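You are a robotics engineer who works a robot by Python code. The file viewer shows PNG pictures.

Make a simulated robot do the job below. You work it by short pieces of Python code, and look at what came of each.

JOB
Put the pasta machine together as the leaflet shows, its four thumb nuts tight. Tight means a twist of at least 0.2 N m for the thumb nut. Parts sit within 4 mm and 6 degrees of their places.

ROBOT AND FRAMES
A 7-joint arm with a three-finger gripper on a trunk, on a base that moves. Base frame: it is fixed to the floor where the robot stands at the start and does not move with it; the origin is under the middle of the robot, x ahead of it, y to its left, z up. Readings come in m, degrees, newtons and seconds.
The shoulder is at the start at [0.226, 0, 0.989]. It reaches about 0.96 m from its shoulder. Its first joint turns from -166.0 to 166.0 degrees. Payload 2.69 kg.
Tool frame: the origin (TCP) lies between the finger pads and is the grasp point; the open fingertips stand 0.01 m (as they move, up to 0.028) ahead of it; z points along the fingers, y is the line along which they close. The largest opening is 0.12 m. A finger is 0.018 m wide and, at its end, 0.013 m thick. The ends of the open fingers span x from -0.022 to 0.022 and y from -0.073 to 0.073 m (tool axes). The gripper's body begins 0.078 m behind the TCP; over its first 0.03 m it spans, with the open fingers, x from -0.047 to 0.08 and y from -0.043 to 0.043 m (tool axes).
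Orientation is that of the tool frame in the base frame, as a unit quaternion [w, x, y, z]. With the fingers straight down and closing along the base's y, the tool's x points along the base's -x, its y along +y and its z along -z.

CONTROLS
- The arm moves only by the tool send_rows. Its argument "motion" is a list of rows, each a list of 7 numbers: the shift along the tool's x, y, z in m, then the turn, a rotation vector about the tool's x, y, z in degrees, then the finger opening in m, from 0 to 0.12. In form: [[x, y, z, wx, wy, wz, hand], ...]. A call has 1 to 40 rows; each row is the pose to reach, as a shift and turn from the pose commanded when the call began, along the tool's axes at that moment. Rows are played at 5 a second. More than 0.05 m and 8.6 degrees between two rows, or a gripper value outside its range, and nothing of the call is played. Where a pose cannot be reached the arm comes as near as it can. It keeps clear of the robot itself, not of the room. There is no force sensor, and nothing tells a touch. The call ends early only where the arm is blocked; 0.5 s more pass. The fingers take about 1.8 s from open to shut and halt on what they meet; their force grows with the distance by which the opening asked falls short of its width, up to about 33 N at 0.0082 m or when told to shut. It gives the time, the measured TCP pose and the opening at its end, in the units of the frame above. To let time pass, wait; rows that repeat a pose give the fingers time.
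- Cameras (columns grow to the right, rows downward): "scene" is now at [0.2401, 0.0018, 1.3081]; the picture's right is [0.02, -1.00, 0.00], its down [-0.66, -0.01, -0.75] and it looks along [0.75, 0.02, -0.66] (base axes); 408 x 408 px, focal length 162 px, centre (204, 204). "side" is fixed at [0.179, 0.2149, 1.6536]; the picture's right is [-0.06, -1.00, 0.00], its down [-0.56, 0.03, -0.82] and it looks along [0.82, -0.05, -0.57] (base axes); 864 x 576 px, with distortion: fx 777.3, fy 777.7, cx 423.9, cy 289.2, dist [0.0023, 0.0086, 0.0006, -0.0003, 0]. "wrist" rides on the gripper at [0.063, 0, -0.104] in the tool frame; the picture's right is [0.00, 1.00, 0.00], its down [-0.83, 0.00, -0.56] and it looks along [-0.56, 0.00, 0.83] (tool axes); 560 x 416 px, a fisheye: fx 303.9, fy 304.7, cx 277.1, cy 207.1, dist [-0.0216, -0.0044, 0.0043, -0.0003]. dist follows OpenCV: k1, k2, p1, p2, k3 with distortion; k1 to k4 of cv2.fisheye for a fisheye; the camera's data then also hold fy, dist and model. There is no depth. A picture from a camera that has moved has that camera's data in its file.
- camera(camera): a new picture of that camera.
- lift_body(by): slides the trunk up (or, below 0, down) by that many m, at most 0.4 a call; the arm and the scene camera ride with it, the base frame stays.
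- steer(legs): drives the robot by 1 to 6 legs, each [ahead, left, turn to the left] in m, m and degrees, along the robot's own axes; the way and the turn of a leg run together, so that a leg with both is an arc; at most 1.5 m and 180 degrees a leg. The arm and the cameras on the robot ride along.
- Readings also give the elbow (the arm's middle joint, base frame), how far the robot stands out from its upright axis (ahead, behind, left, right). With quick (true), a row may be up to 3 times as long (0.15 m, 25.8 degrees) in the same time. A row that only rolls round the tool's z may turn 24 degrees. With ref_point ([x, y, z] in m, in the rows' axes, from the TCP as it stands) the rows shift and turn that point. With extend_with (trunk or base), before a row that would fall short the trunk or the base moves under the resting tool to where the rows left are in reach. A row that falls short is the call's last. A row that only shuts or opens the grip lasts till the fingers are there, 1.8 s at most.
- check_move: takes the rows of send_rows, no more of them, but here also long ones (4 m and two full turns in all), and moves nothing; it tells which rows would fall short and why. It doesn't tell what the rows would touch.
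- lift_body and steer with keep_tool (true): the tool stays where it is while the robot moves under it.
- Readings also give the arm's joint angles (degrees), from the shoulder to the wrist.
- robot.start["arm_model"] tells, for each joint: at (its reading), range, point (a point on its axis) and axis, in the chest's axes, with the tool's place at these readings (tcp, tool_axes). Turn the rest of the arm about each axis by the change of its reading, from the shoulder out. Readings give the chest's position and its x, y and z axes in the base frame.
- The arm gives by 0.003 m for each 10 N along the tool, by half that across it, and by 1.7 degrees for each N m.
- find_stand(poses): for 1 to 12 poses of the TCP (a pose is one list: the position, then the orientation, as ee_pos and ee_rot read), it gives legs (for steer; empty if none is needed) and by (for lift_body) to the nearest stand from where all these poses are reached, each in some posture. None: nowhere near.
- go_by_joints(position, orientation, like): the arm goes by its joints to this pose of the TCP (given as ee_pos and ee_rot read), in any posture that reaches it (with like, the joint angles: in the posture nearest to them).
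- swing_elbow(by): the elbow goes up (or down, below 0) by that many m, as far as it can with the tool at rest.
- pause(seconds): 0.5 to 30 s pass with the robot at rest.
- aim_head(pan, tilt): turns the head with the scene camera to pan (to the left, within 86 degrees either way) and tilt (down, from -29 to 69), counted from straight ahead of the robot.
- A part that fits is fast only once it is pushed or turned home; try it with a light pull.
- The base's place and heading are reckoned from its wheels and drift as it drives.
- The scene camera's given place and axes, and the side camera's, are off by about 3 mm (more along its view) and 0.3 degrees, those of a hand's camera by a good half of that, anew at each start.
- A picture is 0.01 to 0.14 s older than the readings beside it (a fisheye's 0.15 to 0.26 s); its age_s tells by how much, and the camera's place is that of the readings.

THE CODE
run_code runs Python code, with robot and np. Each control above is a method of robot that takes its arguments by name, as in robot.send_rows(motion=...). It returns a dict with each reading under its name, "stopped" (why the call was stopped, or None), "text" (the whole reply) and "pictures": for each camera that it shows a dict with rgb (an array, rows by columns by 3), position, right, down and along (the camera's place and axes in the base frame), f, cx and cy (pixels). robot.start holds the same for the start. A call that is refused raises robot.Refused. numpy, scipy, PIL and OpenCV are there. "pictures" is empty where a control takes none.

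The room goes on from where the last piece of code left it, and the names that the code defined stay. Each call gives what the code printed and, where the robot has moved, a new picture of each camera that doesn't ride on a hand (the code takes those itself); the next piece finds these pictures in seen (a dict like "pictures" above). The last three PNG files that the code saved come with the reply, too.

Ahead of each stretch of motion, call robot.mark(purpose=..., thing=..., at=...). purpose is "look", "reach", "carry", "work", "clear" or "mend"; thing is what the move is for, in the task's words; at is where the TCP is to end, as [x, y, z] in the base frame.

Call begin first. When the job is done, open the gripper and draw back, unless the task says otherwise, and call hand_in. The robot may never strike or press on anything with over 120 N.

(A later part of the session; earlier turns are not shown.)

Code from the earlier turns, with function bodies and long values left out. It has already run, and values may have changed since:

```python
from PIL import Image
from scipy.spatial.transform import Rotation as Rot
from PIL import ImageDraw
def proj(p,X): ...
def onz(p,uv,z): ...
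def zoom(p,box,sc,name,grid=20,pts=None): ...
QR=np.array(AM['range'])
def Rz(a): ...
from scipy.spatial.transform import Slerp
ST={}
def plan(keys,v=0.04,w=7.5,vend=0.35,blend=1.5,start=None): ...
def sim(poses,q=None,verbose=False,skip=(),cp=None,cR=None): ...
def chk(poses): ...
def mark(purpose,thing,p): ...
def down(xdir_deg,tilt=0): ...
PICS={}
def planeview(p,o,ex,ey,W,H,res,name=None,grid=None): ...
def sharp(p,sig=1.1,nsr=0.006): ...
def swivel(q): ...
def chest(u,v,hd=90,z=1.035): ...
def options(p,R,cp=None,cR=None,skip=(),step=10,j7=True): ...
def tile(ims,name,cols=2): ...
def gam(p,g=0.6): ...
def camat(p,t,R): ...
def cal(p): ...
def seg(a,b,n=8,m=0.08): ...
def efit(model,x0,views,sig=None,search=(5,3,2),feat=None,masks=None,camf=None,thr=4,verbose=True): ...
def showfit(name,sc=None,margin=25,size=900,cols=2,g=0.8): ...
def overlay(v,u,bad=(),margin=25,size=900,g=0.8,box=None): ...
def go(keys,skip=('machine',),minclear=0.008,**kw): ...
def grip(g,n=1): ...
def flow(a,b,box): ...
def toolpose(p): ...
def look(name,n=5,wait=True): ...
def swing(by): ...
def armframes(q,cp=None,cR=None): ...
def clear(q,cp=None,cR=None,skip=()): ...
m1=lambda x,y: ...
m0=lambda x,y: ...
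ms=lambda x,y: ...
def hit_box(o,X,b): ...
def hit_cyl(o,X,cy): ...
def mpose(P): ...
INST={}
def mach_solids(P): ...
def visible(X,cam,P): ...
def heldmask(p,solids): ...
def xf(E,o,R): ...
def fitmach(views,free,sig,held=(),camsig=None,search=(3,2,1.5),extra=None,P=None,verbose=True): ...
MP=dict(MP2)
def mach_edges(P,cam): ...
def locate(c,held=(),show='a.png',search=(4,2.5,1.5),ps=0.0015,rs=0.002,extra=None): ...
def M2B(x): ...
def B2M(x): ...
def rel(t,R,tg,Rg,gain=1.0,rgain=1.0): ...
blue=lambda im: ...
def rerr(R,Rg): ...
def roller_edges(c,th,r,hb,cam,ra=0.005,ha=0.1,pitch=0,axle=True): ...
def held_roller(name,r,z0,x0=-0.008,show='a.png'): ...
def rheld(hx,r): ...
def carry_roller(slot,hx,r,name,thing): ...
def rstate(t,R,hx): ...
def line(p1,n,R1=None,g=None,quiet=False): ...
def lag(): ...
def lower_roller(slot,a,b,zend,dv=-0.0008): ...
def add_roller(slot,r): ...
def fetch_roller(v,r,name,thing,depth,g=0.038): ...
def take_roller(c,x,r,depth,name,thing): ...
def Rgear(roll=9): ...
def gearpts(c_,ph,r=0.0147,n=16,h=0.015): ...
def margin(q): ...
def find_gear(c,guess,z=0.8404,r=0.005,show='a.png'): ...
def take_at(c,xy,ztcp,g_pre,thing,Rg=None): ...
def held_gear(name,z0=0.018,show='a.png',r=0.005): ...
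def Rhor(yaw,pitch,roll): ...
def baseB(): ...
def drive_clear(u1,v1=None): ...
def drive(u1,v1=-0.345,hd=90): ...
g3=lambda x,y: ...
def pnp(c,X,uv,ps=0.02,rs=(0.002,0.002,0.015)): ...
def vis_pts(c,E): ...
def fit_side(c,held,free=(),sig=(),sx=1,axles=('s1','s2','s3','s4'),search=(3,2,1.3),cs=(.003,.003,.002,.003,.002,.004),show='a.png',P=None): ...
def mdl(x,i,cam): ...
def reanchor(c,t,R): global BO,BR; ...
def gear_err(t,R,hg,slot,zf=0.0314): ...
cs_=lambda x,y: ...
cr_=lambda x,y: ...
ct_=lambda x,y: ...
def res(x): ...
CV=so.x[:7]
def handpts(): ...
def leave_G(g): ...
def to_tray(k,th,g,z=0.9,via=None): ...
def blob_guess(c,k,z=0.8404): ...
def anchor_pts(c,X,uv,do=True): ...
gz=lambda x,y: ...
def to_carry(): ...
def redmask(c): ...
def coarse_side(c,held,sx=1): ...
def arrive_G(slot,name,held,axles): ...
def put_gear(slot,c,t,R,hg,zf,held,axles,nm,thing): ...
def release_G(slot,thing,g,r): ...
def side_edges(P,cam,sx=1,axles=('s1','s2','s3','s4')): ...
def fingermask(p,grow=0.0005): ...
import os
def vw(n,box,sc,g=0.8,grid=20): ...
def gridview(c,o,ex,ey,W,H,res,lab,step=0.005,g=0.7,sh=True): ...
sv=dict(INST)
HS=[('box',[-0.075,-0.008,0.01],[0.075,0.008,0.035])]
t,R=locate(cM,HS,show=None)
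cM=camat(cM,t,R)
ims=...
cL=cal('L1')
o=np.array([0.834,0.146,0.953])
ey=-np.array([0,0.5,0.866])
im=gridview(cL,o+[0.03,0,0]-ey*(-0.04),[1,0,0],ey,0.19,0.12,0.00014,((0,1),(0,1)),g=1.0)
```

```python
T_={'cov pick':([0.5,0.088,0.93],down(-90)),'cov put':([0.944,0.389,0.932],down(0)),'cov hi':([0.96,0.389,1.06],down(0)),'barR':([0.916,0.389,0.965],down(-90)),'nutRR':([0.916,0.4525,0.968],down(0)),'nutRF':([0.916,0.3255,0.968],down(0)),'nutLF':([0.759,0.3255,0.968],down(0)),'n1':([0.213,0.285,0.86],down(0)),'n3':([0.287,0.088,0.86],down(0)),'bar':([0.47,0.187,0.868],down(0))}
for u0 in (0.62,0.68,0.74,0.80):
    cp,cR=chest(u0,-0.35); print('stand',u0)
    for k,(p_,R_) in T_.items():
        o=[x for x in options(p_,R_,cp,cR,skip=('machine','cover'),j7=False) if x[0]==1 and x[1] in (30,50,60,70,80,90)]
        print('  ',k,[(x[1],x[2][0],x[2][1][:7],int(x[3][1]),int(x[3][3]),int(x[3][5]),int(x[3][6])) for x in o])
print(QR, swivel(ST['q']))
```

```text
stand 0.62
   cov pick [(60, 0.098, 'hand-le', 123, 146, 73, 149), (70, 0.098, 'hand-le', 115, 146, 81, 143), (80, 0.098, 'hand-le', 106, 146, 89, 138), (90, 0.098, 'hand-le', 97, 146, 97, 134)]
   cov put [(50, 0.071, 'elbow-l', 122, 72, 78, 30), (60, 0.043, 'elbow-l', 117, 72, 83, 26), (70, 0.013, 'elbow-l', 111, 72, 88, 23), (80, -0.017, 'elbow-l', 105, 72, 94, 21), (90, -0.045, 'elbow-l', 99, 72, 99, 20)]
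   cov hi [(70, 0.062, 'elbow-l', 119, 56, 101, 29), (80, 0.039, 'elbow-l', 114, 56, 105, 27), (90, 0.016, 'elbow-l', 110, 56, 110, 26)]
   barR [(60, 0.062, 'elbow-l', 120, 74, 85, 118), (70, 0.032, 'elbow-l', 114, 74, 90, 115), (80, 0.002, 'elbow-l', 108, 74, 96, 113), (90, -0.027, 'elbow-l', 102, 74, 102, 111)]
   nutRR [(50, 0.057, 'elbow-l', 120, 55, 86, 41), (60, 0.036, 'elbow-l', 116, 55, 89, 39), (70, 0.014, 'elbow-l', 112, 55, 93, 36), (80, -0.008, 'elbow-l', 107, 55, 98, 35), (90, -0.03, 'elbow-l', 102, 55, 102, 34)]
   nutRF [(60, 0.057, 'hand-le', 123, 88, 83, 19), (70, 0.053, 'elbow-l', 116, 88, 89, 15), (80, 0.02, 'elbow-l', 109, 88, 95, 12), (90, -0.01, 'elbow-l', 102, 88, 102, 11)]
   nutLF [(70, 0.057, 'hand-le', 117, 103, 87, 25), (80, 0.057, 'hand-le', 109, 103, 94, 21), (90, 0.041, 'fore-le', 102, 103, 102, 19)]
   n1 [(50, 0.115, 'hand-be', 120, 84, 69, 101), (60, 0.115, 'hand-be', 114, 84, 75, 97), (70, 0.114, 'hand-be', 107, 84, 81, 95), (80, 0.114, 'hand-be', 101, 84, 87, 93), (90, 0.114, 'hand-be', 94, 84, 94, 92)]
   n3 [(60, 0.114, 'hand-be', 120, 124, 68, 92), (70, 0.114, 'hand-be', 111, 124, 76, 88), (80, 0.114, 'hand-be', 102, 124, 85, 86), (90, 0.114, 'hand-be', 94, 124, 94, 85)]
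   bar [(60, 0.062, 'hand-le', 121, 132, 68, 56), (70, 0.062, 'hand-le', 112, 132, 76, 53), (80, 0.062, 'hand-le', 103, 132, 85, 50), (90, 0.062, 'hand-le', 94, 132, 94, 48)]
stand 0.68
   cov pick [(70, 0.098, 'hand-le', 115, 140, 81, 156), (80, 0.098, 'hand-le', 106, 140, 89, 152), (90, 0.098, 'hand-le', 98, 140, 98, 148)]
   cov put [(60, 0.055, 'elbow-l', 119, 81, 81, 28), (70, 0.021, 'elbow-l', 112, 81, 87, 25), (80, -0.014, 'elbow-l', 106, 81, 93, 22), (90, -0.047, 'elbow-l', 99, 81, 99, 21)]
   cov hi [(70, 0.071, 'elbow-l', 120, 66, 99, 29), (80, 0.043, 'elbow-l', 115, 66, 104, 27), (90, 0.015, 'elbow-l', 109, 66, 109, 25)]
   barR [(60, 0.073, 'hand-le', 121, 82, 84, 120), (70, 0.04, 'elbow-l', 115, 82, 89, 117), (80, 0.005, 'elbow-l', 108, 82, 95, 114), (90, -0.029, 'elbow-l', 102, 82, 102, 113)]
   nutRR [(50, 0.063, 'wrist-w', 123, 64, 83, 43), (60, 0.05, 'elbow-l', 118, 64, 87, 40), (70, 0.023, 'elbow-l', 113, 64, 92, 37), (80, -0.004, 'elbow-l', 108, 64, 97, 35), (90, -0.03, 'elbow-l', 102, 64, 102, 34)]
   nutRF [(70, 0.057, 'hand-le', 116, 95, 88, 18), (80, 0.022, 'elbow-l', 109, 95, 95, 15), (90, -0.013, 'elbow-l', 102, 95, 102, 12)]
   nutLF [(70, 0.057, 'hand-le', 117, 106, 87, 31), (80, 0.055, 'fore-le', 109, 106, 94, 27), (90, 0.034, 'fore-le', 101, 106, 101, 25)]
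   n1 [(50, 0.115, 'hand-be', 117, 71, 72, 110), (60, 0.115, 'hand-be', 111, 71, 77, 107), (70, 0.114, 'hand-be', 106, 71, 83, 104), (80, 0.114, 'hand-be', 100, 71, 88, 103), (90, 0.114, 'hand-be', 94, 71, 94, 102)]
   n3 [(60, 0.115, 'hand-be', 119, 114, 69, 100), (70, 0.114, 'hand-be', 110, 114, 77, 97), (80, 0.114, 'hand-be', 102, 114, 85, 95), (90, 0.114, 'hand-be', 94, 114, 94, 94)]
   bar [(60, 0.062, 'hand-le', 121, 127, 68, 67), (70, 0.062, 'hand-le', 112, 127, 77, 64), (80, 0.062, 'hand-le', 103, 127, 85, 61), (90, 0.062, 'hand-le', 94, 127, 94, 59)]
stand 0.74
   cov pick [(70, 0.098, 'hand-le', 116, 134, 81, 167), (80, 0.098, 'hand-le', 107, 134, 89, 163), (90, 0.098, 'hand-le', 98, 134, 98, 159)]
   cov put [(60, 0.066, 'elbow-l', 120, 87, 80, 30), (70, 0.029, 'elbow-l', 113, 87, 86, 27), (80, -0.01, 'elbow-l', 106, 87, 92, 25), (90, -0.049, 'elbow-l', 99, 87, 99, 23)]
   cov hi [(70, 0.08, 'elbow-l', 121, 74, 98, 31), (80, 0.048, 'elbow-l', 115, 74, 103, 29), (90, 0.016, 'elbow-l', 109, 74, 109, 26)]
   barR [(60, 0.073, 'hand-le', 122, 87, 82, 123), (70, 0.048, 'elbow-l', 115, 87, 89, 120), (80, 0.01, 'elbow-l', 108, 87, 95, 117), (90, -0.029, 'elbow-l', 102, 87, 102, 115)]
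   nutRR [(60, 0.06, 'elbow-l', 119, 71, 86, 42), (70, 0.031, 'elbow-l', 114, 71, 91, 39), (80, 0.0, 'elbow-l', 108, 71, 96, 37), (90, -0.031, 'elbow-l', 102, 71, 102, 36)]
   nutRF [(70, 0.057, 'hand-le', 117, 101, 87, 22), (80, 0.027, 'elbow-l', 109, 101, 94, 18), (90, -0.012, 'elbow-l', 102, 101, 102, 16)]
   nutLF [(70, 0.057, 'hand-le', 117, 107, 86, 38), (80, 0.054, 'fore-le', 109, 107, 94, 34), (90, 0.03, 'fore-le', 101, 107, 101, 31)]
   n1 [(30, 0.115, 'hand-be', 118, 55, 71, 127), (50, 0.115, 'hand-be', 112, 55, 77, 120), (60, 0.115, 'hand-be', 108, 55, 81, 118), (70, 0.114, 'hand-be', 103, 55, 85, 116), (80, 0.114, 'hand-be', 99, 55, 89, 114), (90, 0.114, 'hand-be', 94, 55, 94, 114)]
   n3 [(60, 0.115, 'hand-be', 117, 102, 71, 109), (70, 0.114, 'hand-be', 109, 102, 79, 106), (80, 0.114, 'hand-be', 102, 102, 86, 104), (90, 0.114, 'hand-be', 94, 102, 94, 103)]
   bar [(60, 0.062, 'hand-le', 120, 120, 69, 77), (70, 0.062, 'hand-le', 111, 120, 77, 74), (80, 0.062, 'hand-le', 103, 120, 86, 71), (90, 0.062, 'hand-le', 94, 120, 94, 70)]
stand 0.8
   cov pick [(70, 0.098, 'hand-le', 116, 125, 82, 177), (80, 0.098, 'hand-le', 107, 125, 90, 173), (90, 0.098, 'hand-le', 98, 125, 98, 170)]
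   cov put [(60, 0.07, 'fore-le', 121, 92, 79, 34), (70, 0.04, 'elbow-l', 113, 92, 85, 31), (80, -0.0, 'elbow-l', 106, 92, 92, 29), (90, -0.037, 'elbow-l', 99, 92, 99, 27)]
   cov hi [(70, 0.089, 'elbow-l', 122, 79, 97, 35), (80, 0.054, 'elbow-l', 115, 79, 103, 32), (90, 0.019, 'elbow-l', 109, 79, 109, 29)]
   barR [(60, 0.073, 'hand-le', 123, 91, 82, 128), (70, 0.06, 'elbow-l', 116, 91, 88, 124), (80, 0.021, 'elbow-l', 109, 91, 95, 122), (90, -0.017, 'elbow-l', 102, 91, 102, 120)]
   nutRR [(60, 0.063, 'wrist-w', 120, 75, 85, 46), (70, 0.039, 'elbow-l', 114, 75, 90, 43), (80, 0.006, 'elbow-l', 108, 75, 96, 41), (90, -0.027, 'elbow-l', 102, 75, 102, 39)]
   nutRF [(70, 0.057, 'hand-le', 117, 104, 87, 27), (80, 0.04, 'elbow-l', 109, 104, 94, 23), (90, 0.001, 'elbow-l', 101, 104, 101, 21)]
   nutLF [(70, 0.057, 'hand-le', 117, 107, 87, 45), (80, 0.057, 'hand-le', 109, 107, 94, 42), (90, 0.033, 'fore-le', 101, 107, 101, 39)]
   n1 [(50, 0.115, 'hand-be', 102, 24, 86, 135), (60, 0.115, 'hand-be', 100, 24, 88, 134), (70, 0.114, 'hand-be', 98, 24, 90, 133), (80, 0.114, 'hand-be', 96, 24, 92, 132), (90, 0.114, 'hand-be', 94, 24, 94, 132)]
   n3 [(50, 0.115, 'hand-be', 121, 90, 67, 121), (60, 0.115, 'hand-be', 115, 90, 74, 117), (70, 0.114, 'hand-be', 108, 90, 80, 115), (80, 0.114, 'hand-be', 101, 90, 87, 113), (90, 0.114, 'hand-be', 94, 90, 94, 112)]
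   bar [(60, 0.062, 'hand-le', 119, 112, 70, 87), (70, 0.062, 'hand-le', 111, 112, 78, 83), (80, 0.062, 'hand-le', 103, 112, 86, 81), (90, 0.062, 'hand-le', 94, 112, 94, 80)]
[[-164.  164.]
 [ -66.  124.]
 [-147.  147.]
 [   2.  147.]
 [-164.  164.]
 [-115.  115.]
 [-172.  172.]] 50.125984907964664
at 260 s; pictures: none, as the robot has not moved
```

```python
T_.update({'n2':([0.3305,0.306,0.86],down(0)),'n2hi':([0.3305,0.306,0.92],down(0)),'nutLR':([0.759,0.4525,0.968],down(0)),'n4':([0.505,0.136,0.86],down(0))})
for u0,v0 in ((0.86,-0.35),(0.90,-0.35),(0.94,-0.35),(1.0,-0.35),(0.9,-0.40)):
    cp,cR=chest(u0,v0); print('stand',u0,v0)
    for k,(p_,R_) in T_.items():
        if k in('cov pick','n1','cov hi'): continue
        o=[x for x in options(p_,R_,cp,cR,skip=('machine','cover'),j7=False,step=5) if x[0]==1 and x[1] in (70,75,80,85,90)]
        print('  ',k,[(x[1],x[2][0],x[2][1][:7],int(x[3][1]),int(x[3][3]),int(x[3][6])) for x in o])
for n in ('M2','M6','M11','M14','M19','M22','T8','T12','G1','G10','G14','B2a','B2b'): print(n,round(swivel(PICS[n]['q']),1),PICS[n]['q'])
```

```text
0, 0.028, 'hand-le', 102, 115, 87), (85, 0.028, 'hand-le', 98, 115, 86), (90, 0.028, 'hand-le', 94, 115, 85)]
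stand 0.9 -0.35
   cov put [(70, 0.047, 'fore-le', 114, 96, 40), (75, 0.033, 'fore-le', 110, 96, 38), (80, 0.018, 'fore-le', 106, 96, 37), (85, 0.002, 'fore-le', 103, 96, 36), (90, -0.014, 'fore-le', 99, 96, 35)]
   barR [(70, 0.067, 'fore-le', 116, 94, 134), (75, 0.054, 'fore-le', 112, 94, 132), (80, 0.04, 'fore-le', 109, 94, 131), (85, 0.025, 'fore-le', 105, 94, 130), (90, 0.009, 'fore-le', 101, 94, 129)]
   nutRR [(70, 0.056, 'elbow-l', 115, 78, 51), (75, 0.041, 'elbow-l', 111, 78, 50), (80, 0.025, 'elbow-l', 108, 78, 49), (85, 0.009, 'elbow-l', 105, 78, 48), (90, -0.005, 'elbow-l', 102, 78, 47)]
   nutRF [(70, 0.057, 'hand-le', 117, 107, 38), (75, 0.057, 'hand-le', 113, 107, 36), (80, 0.054, 'fore-le', 109, 107, 34), (85, 0.04, 'fore-le', 105, 107, 33), (90, 0.026, 'fore-le', 101, 107, 32)]
   nutLF [(70, 0.057, 'hand-le', 117, 103, 59), (75, 0.057, 'hand-le', 113, 103, 58), (80, 0.057, 'hand-le', 109, 103, 56), (85, 0.052, 'fore-le', 105, 103, 55), (90, 0.042, 'fore-le', 102, 103, 53)]
   n3 [(70, 0.114, 'hand-be', 104, 62, 131), (75, 0.114, 'hand-be', 102, 62, 130), (80, 0.114, 'hand-be', 99, 62, 130), (85, 0.114, 'hand-be', 97, 62, 129), (90, 0.114, 'hand-be', 94, 62, 129)]
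   bar [(70, 0.062, 'hand-le', 109, 95, 99), (75, 0.062, 'hand-le', 106, 95, 97), (80, 0.062, 'hand-le', 102, 95, 97), (85, 0.062, 'hand-le', 98, 95, 96), (90, 0.062, 'hand-le', 94, 95, 95)]
   n2 [(70, 0.082, 'elbow-l', 99, 27, 130), (75, 0.081, 'elbow-l', 98, 27, 129), (80, 0.079, 'elbow-l', 97, 27, 129), (85, 0.078, 'elbow-l', 95, 27, 129), (90, 0.075, 'elbow-l', 94, 27, 129)]
   n2hi []
   nutLR [(70, 0.048, 'wrist-b', 114, 74, 69), (75, 0.046, 'fore-le', 111, 74, 68), (80, 0.035, 'fore-le', 108, 74, 67), (85, 0.023, 'fore-le', 105, 74, 66), (90, 0.011, 'fore-le', 102, 74, 65)]
   n4 [(70, 0.028, 'hand-le', 110, 108, 95), (75, 0.028, 'hand-le', 106, 108, 94), (80, 0.028, 'hand-le', 102, 108, 93), (85, 0.028, 'hand-le', 98, 108, 92), (90, 0.028, 'hand-le', 94, 108, 92)]
stand 0.94 -0.35
   cov put [(70, 0.046, 'fore-le', 114, 96, 44), (75, 0.034, 'fore-le', 110, 96, 43), (80, 0.02, 'fore-le', 106, 96, 42), (85, 0.005, 'fore-le', 103, 96, 41), (90, -0.009, 'fore-le', 99, 96, 40)]
   barR [(70, 0.067, 'fore-le', 116, 94, 138), (75, 0.056, 'fore-le', 112, 94, 137), (80, 0.042, 'fore-le', 109, 94, 136), (85, 0.028, 'fore-le', 105, 94, 134), (90, 0.014, 'fore-le', 101, 94, 133)]
   nutRR [(70, 0.057, 'fore-le', 115, 78, 55), (75, 0.045, 'fore-le', 111, 78, 54), (80, 0.031, 'fore-le', 108, 78, 53), (85, 0.017, 'fore-le', 105, 78, 52), (90, 0.002, 'fore-le', 102, 78, 51)]
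   nutRF [(70, 0.057, 'hand-le', 117, 107, 43), (75, 0.057, 'hand-le', 113, 107, 41), (80, 0.057, 'hand-le', 109, 107, 40), (85, 0.044, 'fore-le', 105, 107, 38), (90, 0.032, 'fore-le', 101, 107, 37)]
   nutLF [(70, 0.057, 'hand-le', 117, 100, 65), (75, 0.057, 'hand-le', 113, 100, 63), (80, 0.057, 'hand-le', 109, 100, 62), (85, 0.053, 'fore-le', 105, 100, 61), (90, 0.045, 'fore-le', 102, 100, 59)]
   n3 [(70, 0.114, 'hand-be', 102, 46, 140), (75, 0.114, 'hand-be', 100, 46, 139), (80, 0.114, 'hand-be', 98, 46, 139), (85, 0.114, 'hand-be', 96, 46, 138), (90, 0.114, 'hand-be', 94, 46, 138)]
   bar [(70, 0.062, 'hand-le', 108, 87, 105), (75, 0.062, 'hand-le', 105, 87, 104), (80, 0.062, 'hand-le', 101, 87, 103), (85, 0.062, 'hand-le', 98, 87, 102), (90, 0.062, 'hand-le', 94, 87, 102)]
   n2 []
   n2hi []
   nutLR [(70, 0.048, 'wrist-b', 114, 70, 74), (75, 0.045, 'fore-le', 111, 70, 73), (80, 0.035, 'fore-le', 108, 70, 72), (85, 0.024, 'fore-le', 105, 70, 71), (90, 0.014, 'fore-le', 102, 70, 71)]
   n4 [(70, 0.028, 'hand-le', 109, 101, 101), (75, 0.028, 'hand-le', 105, 101, 100), (80, 0.028, 'hand-le', 102, 101, 99), (85, 0.028, 'hand-le', 98, 101, 98), (90, 0.028, 'hand-le', 94, 101, 98)]
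stand 1.0 -0.35
   cov put [(70, 0.046, 'fore-le', 114, 96, 51), (75, 0.035, 'fore-le', 110, 96, 50), (80, 0.022, 'fore-le', 106, 96, 49), (85, 0.009, 'fore-le', 103, 96, 48), (90, -0.004, 'fore-le', 99, 96, 47)]
   barR [(70, 0.068, 'fore-le', 116, 93, 146), (75, 0.057, 'fore-le', 112, 93, 144), (80, 0.045, 'fore-le', 109, 93, 143), (85, 0.032, 'fore-le', 105, 93, 142), (90, 0.02, 'fore-le', 102, 93, 141)]
   nutRR [(70, 0.058, 'fore-le', 114, 77, 62), (75, 0.046, 'fore-le', 111, 77, 61), (80, 0.033, 'fore-le', 108, 77, 60), (85, 0.02, 'fore-le', 105, 77, 59), (90, 0.007, 'fore-le', 102, 77, 58)]
   nutRF [(70, 0.057, 'hand-le', 117, 106, 51), (75, 0.057, 'hand-le', 113, 106, 49), (80, 0.057, 'hand-le', 109, 106, 48), (85, 0.049, 'fore-le', 105, 106, 46), (90, 0.038, 'fore-le', 101, 106, 45)]
   nutLF [(70, 0.057, 'hand-le', 116, 95, 74), (75, 0.057, 'hand-le', 113, 95, 72), (80, 0.057, 'hand-le', 109, 95, 71), (85, 0.054, 'fore-le', 105, 95, 70), (90, 0.046, 'fore-le', 102, 95, 69)]
   n3 []
   bar [(70, 0.062, 'hand-le', 106, 73, 114), (75, 0.062, 'hand-le', 104, 73, 114), (80, 0.062, 'hand-le', 101, 73, 113), (85, 0.062, 'hand-le', 98, 73, 112), (90, 0.062, 'hand-le', 95, 73, 112)]
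   n2 []
   n2hi []
   nutLR [(70, 0.048, 'wrist-b', 113, 64, 82), (75, 0.043, 'fore-le', 110, 64, 81), (80, 0.033, 'fore-le', 108, 64, 80), (85, 0.024, 'fore-le', 105, 64, 80), (90, 0.014, 'fore-le', 102, 64, 79)]
   n4 [(70, 0.028, 'hand-le', 108, 89, 110), (75, 0.028, 'hand-le', 104, 89, 109), (80, 0.028, 'hand-le', 101, 89, 108), (85, 0.028, 'hand-le', 97, 89, 107), (90, 0.028, 'hand-le', 94, 89, 107)]
stand 0.9 -0.4
   cov put [(70, 0.04, 'fore-le', 113, 84, 46), (75, 0.029, 'fore-le', 109, 84, 45), (80, 0.018, 'fore-le', 106, 84, 44), (85, 0.005, 'fore-le', 103, 84, 43), (90, -0.008, 'fore-le', 99, 84, 42)]
   barR [(70, 0.062, 'fore-le', 115, 82, 140), (75, 0.052, 'fore-le', 112, 82, 138), (80, 0.041, 'fore-le', 108, 82, 137), (85, 0.028, 'fore-le', 105, 82, 136), (90, 0.015, 'fore-le', 102, 82, 135)]
   nutRR [(70, 0.048, 'fore-le', 113, 63, 58), (75, 0.038, 'fore-le', 110, 63, 57), (80, 0.027, 'fore-le', 107, 63, 57), (85, 0.017, 'fore-le', 105, 63, 56), (90, 0.006, 'fore-le', 102, 63, 55)]
   nutRF [(70, 0.057, 'hand-le', 117, 97, 43), (75, 0.057, 'hand-le', 113, 97, 41), (80, 0.055, 'fore-le', 109, 97, 40), (85, 0.044, 'fore-le', 105, 97, 38), (90, 0.032, 'fore-le', 102, 97, 37)]
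   nutLF [(70, 0.057, 'hand-le', 116, 93, 62), (75, 0.057, 'hand-le', 113, 93, 61), (80, 0.057, 'hand-le', 109, 93, 59), (85, 0.052, 'fore-le', 105, 93, 58), (90, 0.044, 'fore-le', 102, 93, 57)]
   n3 [(70, 0.114, 'hand-be', 103, 55, 130), (75, 0.114, 'hand-be', 101, 55, 129), (80, 0.114, 'hand-be', 99, 55, 129), (85, 0.114, 'hand-be', 96, 55, 129), (90, 0.114, 'hand-be', 94, 55, 128)]
   bar [(70, 0.062, 'hand-le', 108, 88, 98), (75, 0.062, 'hand-le', 105, 88, 97), (80, 0.062, 'hand-le', 101, 88, 96), (85, 0.062, 'hand-le', 98, 88, 96), (90, 0.062, 'hand-le', 94, 88, 95)]
   n2 []
   n2hi []
   nutLR [(70, 0.047, 'fore-le', 112, 57, 75), (75, 0.039, 'fore-le', 110, 57, 74), (80, 0.031, 'fore-le', 107, 57, 73), (85, 0.022, 'fore-le', 105, 57, 73), (90, 0.014, 'fore-le', 102, 57, 72)]
   n4 [(70, 0.028, 'hand-le', 109, 102, 93), (75, 0.028, 'hand-le', 105, 102, 92), (80, 0.028, 'hand-le', 102, 102, 91), (85, 0.028, 'hand-le', 98, 102, 90), (90, 0.028, 'hand-le', 94, 102, 90)]
M2 77.9 [-13.4 110.   89.6  74.6  70.6  95.7  28. ]
M6 78.3 [-15.2 105.7  92.   79.4  73.7  89.9  26.2]
M11 78.9 [-18.9 106.1  89.2  91.5  73.5  90.1  17.4]
M14 77.8 [-18.  108.9  87.7  91.2  71.   91.7  16.1]
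M19 80.3 [-11.6 106.3  89.8  73.   74.5  94.8  28. ]
M22 79.1 [-12.8 111.5  86.7  74.4  70.1  98.6  26.1]
T8 86.0 [-58.9  97.9  87.5  93.1  82.2  91.7  55.6]
T12 85.9 [-65.9  98.2  86.1 104.3  81.1  91.7  51.1]
G1 89.8 [-64.   97.3  84.5  75.8  84.   97.  107.6]
G10 89.8 [-105.    97.6   83.7   81.4   83.5   97.4  119.7]
G14 93.5 [-79.8  95.9  82.6  59.4  89.1  99.3 121. ]
B2a 95.6 [-96.5  96.   80.2  58.8  89.8 101.8 127.1]
B2b 95.3 [-95.5  91.7  83.   57.6  92.3  96.8 127.6]
at 260 s; pictures: none, as the robot has not moved
```

```python
if release_G('s4','brass gear',0.030,0.0118):
    mark('reach','cover',[0.5,0.0875,0.936])
    if drive(0.735,-0.35):
        p0=ST['pc']; Rm=Slerp([0,1],Rot.from_matrix([ST['Rc'],down(-90)]))(0.6).as_matrix()
        ks=[([0.40,0.21,1.09],Rm,0.09),([0.496,0.076,1.02],down(-90),0.12),([0.496,0.076,0.975],None,0.12,0.7)]
        ps=plan(ks); print(sim(ps,skip=(),verbose=True)); print(chk(ps))
```

```text
rows 11 clear (0.048, 'hand-bench', 0) | t 263.3 p [0.9938 0.4013 1.1618] err mm [0.6 1.3 1.8] deg [ 0.23 -0.03 -0.21] w 0.0398 q [-76.7 117.   90.9  87.6 139.   87.  144.9] elbow [ 1.172 -0.016  1.202] chest z 1.038
drive clearance (0.085, 'fore-leaf')
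None base [ 0.7304 -0.351   1.0381] 89.63
t 269.5 p [0.2475 0.4009 1.1639] err mm [0. 0. 0.] deg [0. 0. 0.] w 0.0398 q [-76.7 117.1  90.9  87.6 139.   87.  144.9] elbow [ 0.432 -0.015  1.202] chest z 1.038
0 [0.249 0.399 1.163] [-77. 117.  91.  88. 138.  87. 145.] 0.0 (0.115, 'wrist-shelf') [ 0.43 -0.02  1.2 ]
1 [0.261 0.384 1.158] [-79. 118.  88.  91. 134.  89. 146.] 0.0 (0.11, 'wrist-shelf') [ 0.43 -0.03  1.21]
2 [0.283 0.356 1.147] [-84. 118.  83.  97. 127.  91. 148.] 0.0 (0.105, 'wrist-shelf') [ 0.42 -0.06  1.21]
3 [0.305 0.329 1.136] [-88. 118.  79. 102. 120.  93. 151.] 0.0 (0.108, 'wrist-shelf') [ 0.42 -0.08  1.21]
4 [0.329 0.299 1.125] [-93. 117.  74. 106. 112.  95. 153.] 0.0 (0.117, 'wrist-shelf') [ 0.41 -0.1   1.21]
5 [0.352 0.27  1.113] [-96. 115.  69. 110. 104.  98. 155.] 0.0 (0.131, 'wrist-shelf') [ 0.41 -0.13  1.2 ]
6 [0.374 0.243 1.103] [-99. 114.  65. 112.  97. 100. 156.] 0.0 (0.146, 'wrist-shelf') [ 0.41 -0.14  1.2 ]
7 [0.397 0.213 1.09 ] [-102.  112.   62.  115.   90.  103.  157.] 0.0 (0.155, 'hand-leaf') [ 0.4  -0.16  1.19]
8 [0.419 0.183 1.076] [-105.  109.   59.  118.   83.  105.  157.] 0.0 (0.144, 'hand-leaf') [ 0.4  -0.18  1.17]
9 [0.438 0.156 1.062] [-107.  107.   57.  120.   77.  107.  157.] 0.0 (0.136, 'hand-leaf') [ 0.4  -0.19  1.16]
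10 [0.46  0.127 1.046] [-110.  104.   56.  123.   71.  108.  157.] 0.0 (0.134, 'hand-leaf') [ 0.4  -0.21  1.14]
11 [0.481 0.098 1.031] [-112.  101.   55.  126.   65.  110.  157.] 0.0 (0.136, 'hand-leaf') [ 0.4  -0.23  1.13]
12 [0.493 0.08  1.013] [-114.   98.   56.  129.   62.  110.  157.] 0.0 (0.136, 'hand-leaf') [ 0.4  -0.24  1.11]
13 [0.496 0.076 0.99 ] [-115.   96.   58.  131.   64.  109.  157.] 0.0 (0.128, 'hand-leaf') [ 0.4  -0.25  1.09]
14 [0.496 0.076 0.977] [-115.   95.   60.  132.   65.  108.  157.] 0.0 (0.116, 'hand-cover') [ 0.39 -0.25  1.09]
15 [0.496 0.076 0.975] [-115.   95.   60.  132.   65.  108.  157.] 0.0 (0.114, 'hand-cover') [ 0.39 -0.25  1.08]
(array([-115.2076,   94.6852,   60.2465,  132.4553,   65.4993,  108.0421,  157.1859]), np.float64(0.0), (0.105, 'wrist-shelf', 2))
every row is in reach
at 269 s; pictures: scene, side
```

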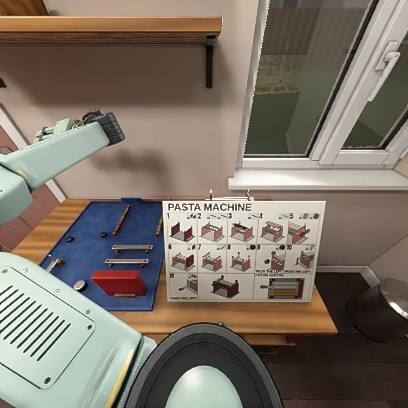

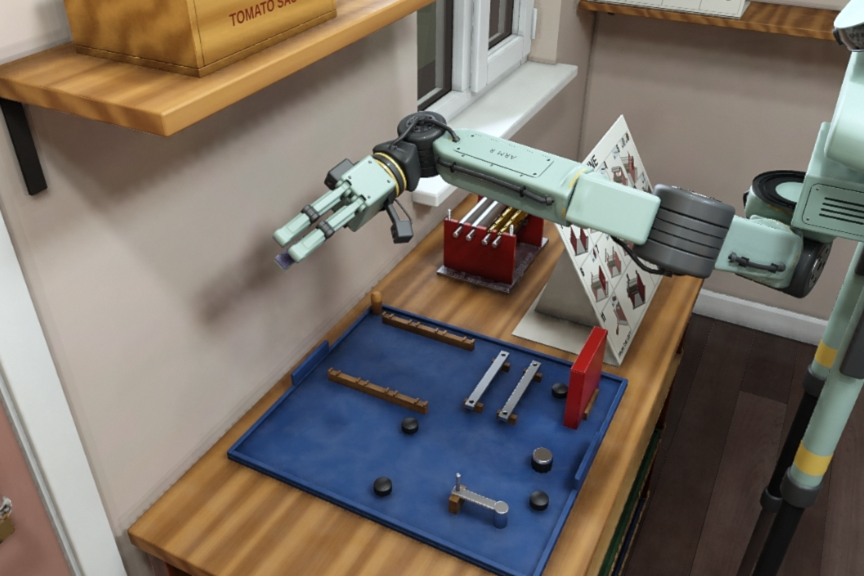

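```python
go(ks,skip=())
c=look('C1'); print(swivel(ST['q']))
def cov_edges(x,Lc=None):
    # x: u,v,z bottom,yaw,len,depth,height ; closed side towards -y
    R=Rz(x[3]); o=np.array([x[0],x[1],x[2]]); a,b,h=x[4]/2,x[5]/2,x[6]
    E=[seg([-a,b,h],[a,b,h],12),seg([-a,-b,h],[a,-b,h],12),seg([-a,-b,h],[-a,b,h],4,.2),seg([a,-b,h],[a,b,h],4,.2),seg([-a,-b,0],[-a,-b,h],12),seg([a,-b,0],[a,-b,h],12),seg([-a,-b,0],[-0.035,-b,0],3,.2),seg([0.035,-b,0],[a,-b,0],3,.2)]
    return xf(np.vstack(E),o,R)
overlay(c,proj(c,cov_edges(CV)[:,:3]),box=(0,0,560,330),size=1400).save('a.png')
```

```text
rows 16 clear (0.105, 'wrist-shelf', 2) | t 273.6 p [0.4951 0.0772 0.9738] err mm [-0.9  1.2 -1.2] deg [ 0.28  0.23 -0.02] w 0.1192 q [-117.5   98.1   62.   132.7   64.7  104.2  159.4] elbow [ 0.402 -0.256  1.105] chest z 1.038
C1 tool [0.4951 0.0772 0.9737] vs cmd mm [-0.9  1.2 -1.3] deg [ 0.27  0.19 -0.19] w 0.1192
93.76192212437803
at 274 s; pictures: scene, side, a.png
```

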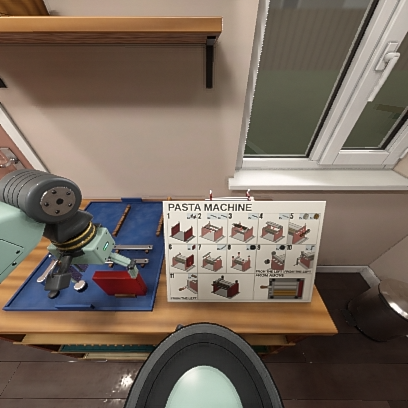

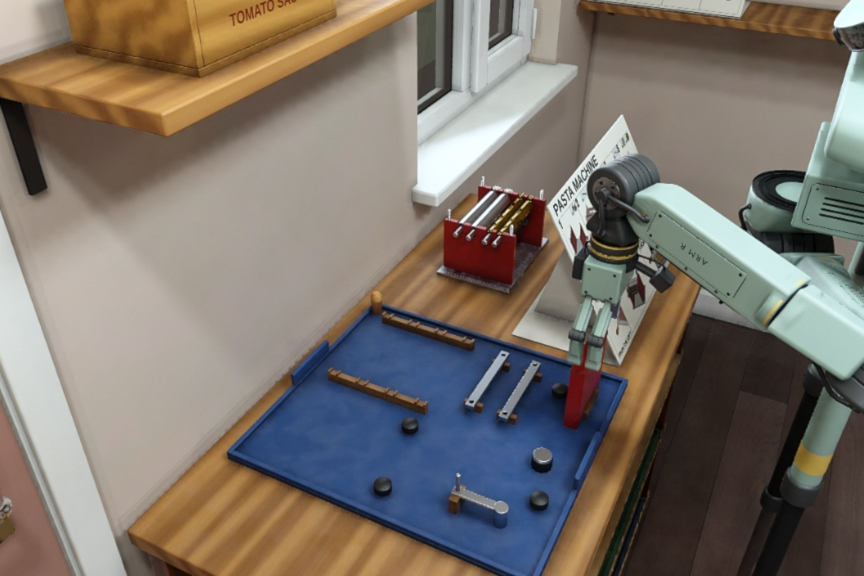

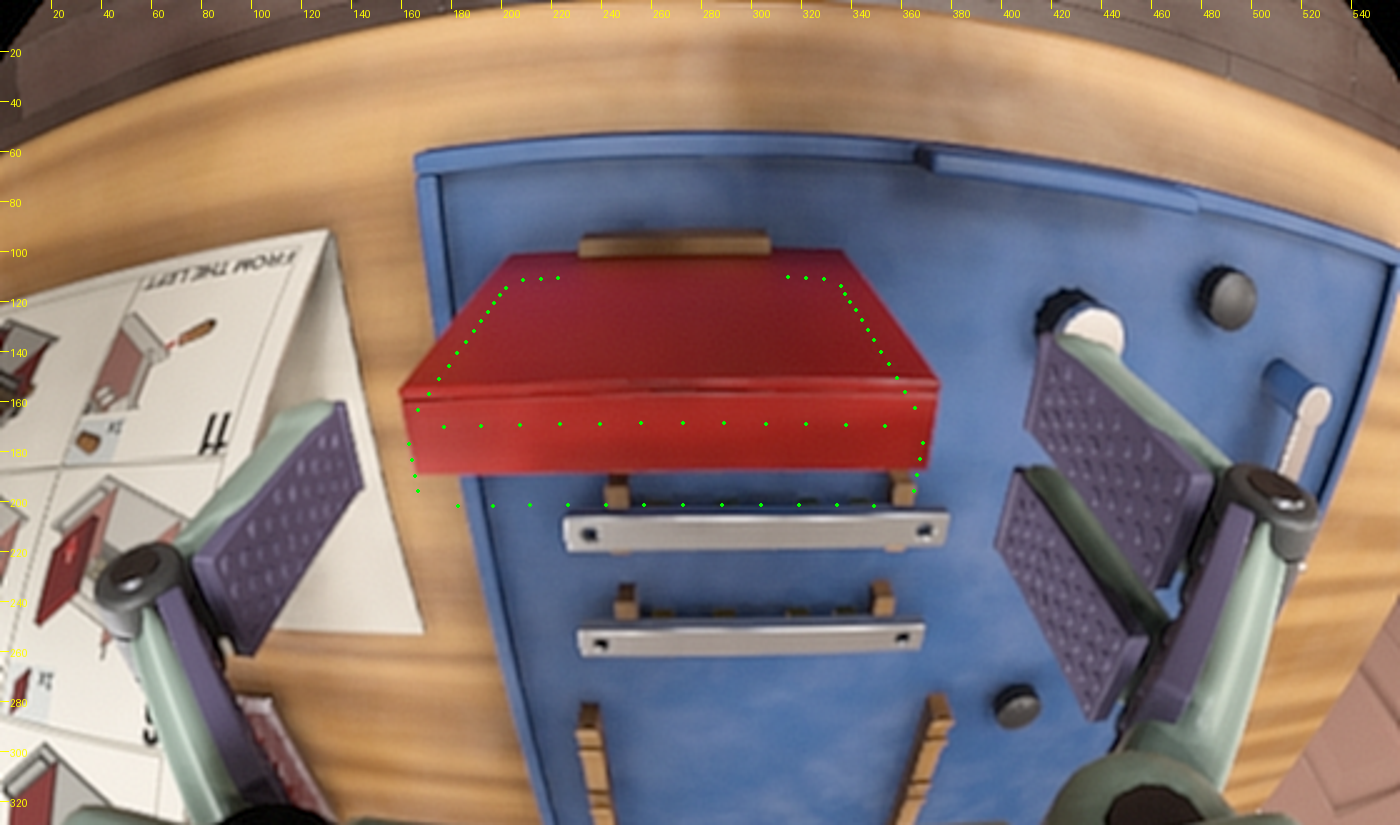

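```python
A=onz(c,(166.5,188.5),CV[2]+CV[6]);B=onz(c,(370,186.5),CV[2]+CV[6]);print(A,B,onz(c,(203.5,101.5),0.8265),onz(c,(336,99.5),0.8265))
x0=CV.copy(); x0[0]=(A[0]+B[0])/2; x0[1]=(A[1]+B[1])/2-0.01; x0[2]=0.8265; x0[3]=np.degrees(np.arctan2(A[1]-B[1],A[0]-B[0]))
def cov_edges(x):
    R=Rz(x[3]); o=np.array([x[0],x[1],x[2]]); a,b,h=x[4]/2,x[5]/2,x[6]
    E=[seg([-a,b,h],[a,b,h],16),seg([-a,-b,h],[-a,b,h],5,.25),seg([a,-b,h],[a,b,h],5,.25),seg([-a,-b,0],[-a,-b,h],16),seg([a,-b,0],[a,-b,h],16),seg([-a,-b,0],[-0.035,-b,0],5,.2),seg([0.035,-b,0],[a,-b,0],5,.2)]
    return xf(np.vstack(E),o,R)
xc=efit(lambda x,i,cam:cov_edges(x),x0,[c],[.01,.01,.0002,3,.002,.003,.003],search=(4,2,1.3),masks=[None]); showfit('a.png',size=1300)
print(c['position'])
zb=0.8477
ims=[gridview(c,[0.385,0.26,z],[1,0,0],[0,-1,0],0.17,0.115,0.00013,((0.385,1),(0.26,-1)),g=0.6) for z in (zb,)]
tile(ims,'b.png',1)
```

```text
[0.5549 0.0979 0.9374] [0.4426 0.0969 0.9374] [0.5554 0.0775 0.8265] [0.4434 0.0763 0.8265]
n 68 med px 0.14 x [0.499  0.0871 0.8265 0.5845 0.1122 0.021  0.1119] sd [0.0001 0.0002 0.0002 0.09   0.0003 0.0002 0.0004]
[0.4943 0.0164 1.0766]
at 274 s; pictures: a.png, b.png
```

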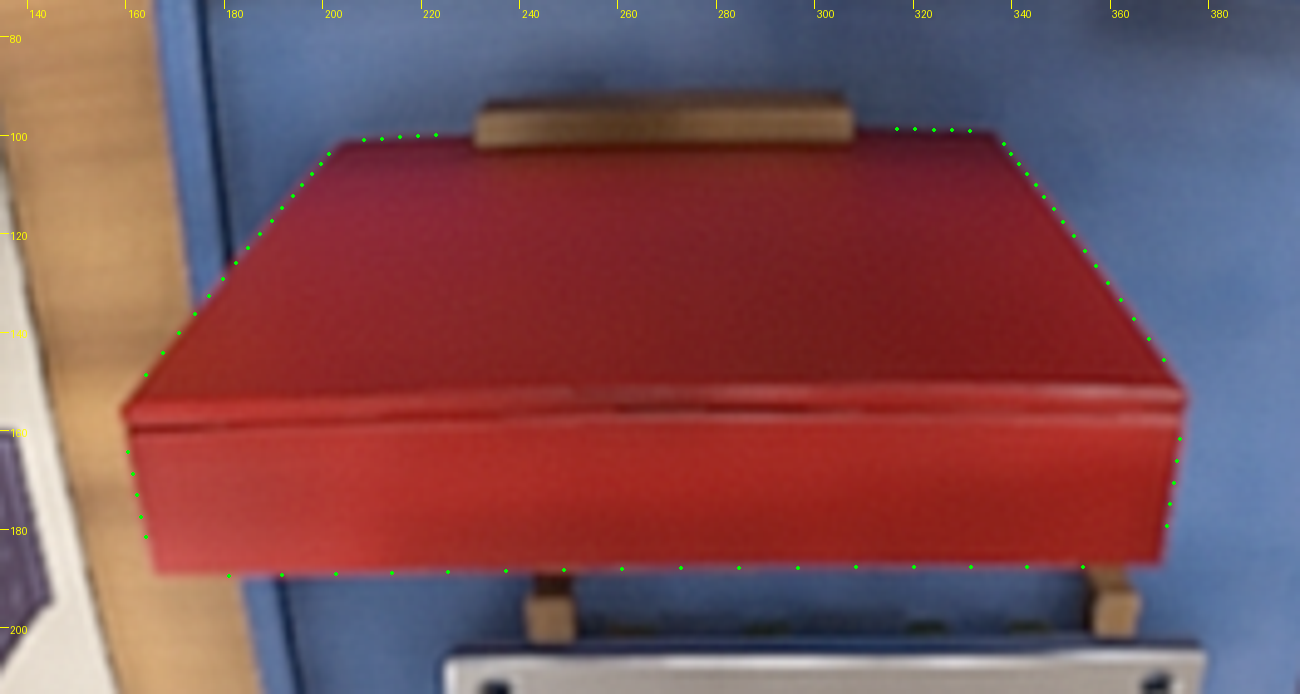

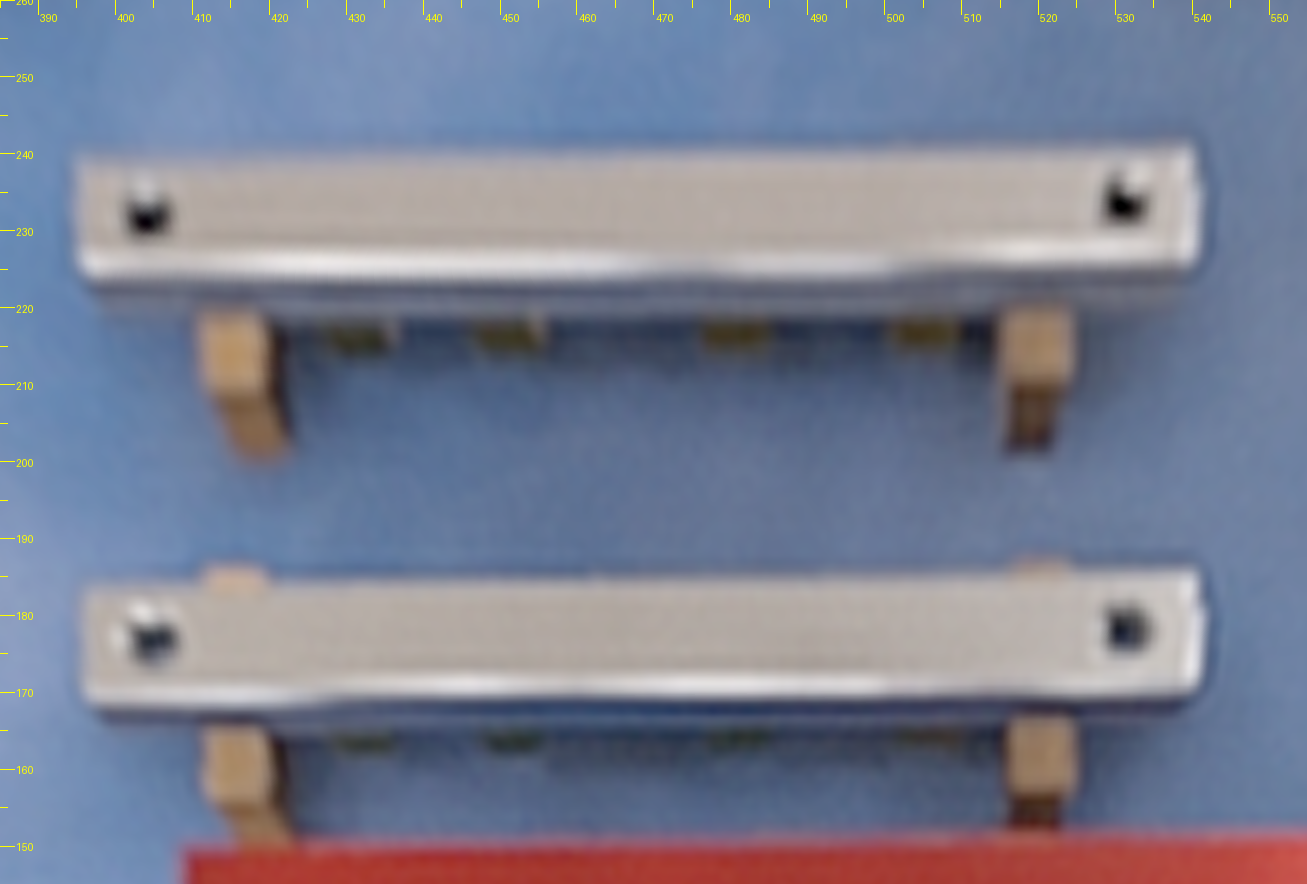

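```python
CV=xc.copy(); Rg=down(-90+xc[3]); tg=np.array([xc[0],xc[1],0])+Rz(xc[3])@np.array([0,-xc[5]/2+0.0005,0]); tg[2]=xc[2]+xc[6]-0.003
print(tg); mark('reach','cover',tg)
p1,R1=rel(c['t'],c['Rt'],tg,Rg)
go([(p1+[0,0,0.022],R1,None),(p1+[0,0,0.019],R1,None,0.6)],v=0.02,blend=1.0,skip=('cover','machine'))
c=look('C2')
xc2=efit(lambda x,i,cam:cov_edges(x),xc,[c],[.003,.003,.0002,1,.0002,.0002,.0005],search=(3,2,1.3),masks=[None]); showfit('a.png',size=1300,margin=60)
print(c['Rt'].T@(np.array([xc2[0],xc2[1],xc2[2]+xc2[6]])-c['t']))
```

```text
[0.4991 0.0771 0.9355]
rows 3 clear (0.113, 'hand-leaf', 2) | t 275.2 p [0.4994 0.0773 0.9552] err mm [-0.6  1.4 -0.5] deg [ 0.44 -0.19 -0.28] w 0.1192 q [-117.5   96.6   64.4  134.4   66.6  102.9  158.1] elbow [ 0.4   -0.256  1.095] chest z 1.039
C2 tool [0.4998 0.0778 0.9549] vs cmd mm [-0.2  1.8 -0.8] deg [ 0.47 -0.12 -0.38] w 0.1192
n 68 med px 0.11 x [0.4996 0.0867 0.8265 0.5371 0.1121 0.0211 0.1122] sd [0.0001 0.0001 0.0002 0.0817 0.0002 0.0001 0.0002]
[-0.0089  0.0002  0.0163]
at 276 s; pictures: scene, side, a.png
```

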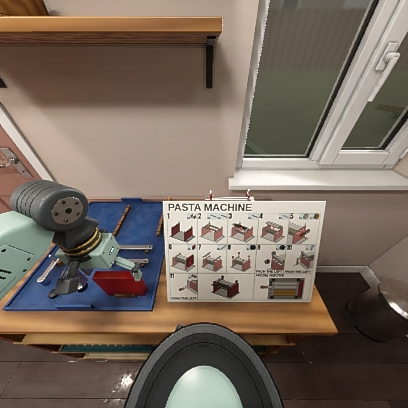

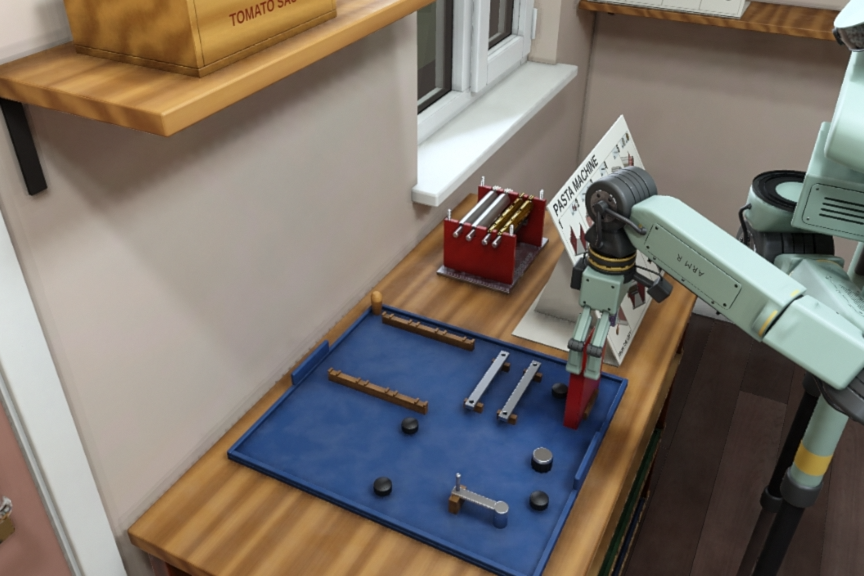

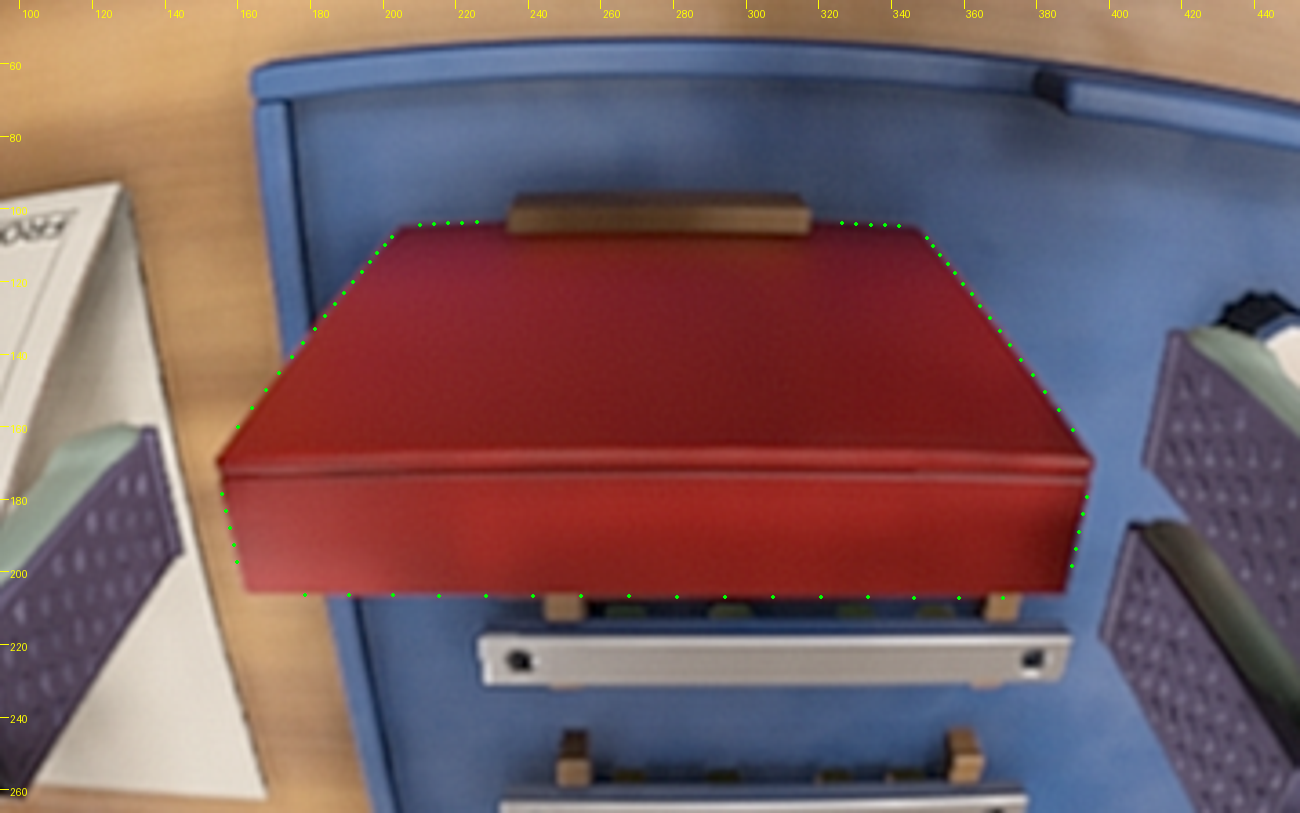

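```python
xc=xc2; Rg=down(-90+xc[3]); tg=np.array([xc[0],xc[1],0])+Rz(xc[3])@np.array([0,-xc[5]/2+0.0005,0]); tg[2]=xc[2]+xc[6]-0.003
p1,R1=rel(c['t'],c['Rt'],tg,Rg)
line(p1,3,R1); grip(0.098)
c=look('C3'); zoom(gam(sharp(c,1.0,0.015),0.8),(60,40,500,330),3,'a.png')
```

```text
t 276.6 p [0.4981 0.0755 0.9346] err mm [-1.8  0.6 -1.9] deg [ 0.33  0.1  -0.02] w 0.1192 q [-118.3   96.5   67.   135.9   68.8  101.2  157.7] elbow [ 0.405 -0.26   1.088] chest z 1.035
t 277.4 p [0.4982 0.0754 0.9348] err mm [-1.7  0.6 -1.7] deg [ 0.33  0.1  -0.02] w 0.1128 q [-118.3   96.5   66.9  135.9   68.7  101.2  157.7] elbow [ 0.405 -0.26   1.088] chest z 1.035
C3 tool [0.4998 0.0756 0.9349] vs cmd mm [-0.2  0.7 -1.5] deg [ 0.39  0.01 -0.03] w 0.1128
at 278 s; pictures: scene, side, a.png
```

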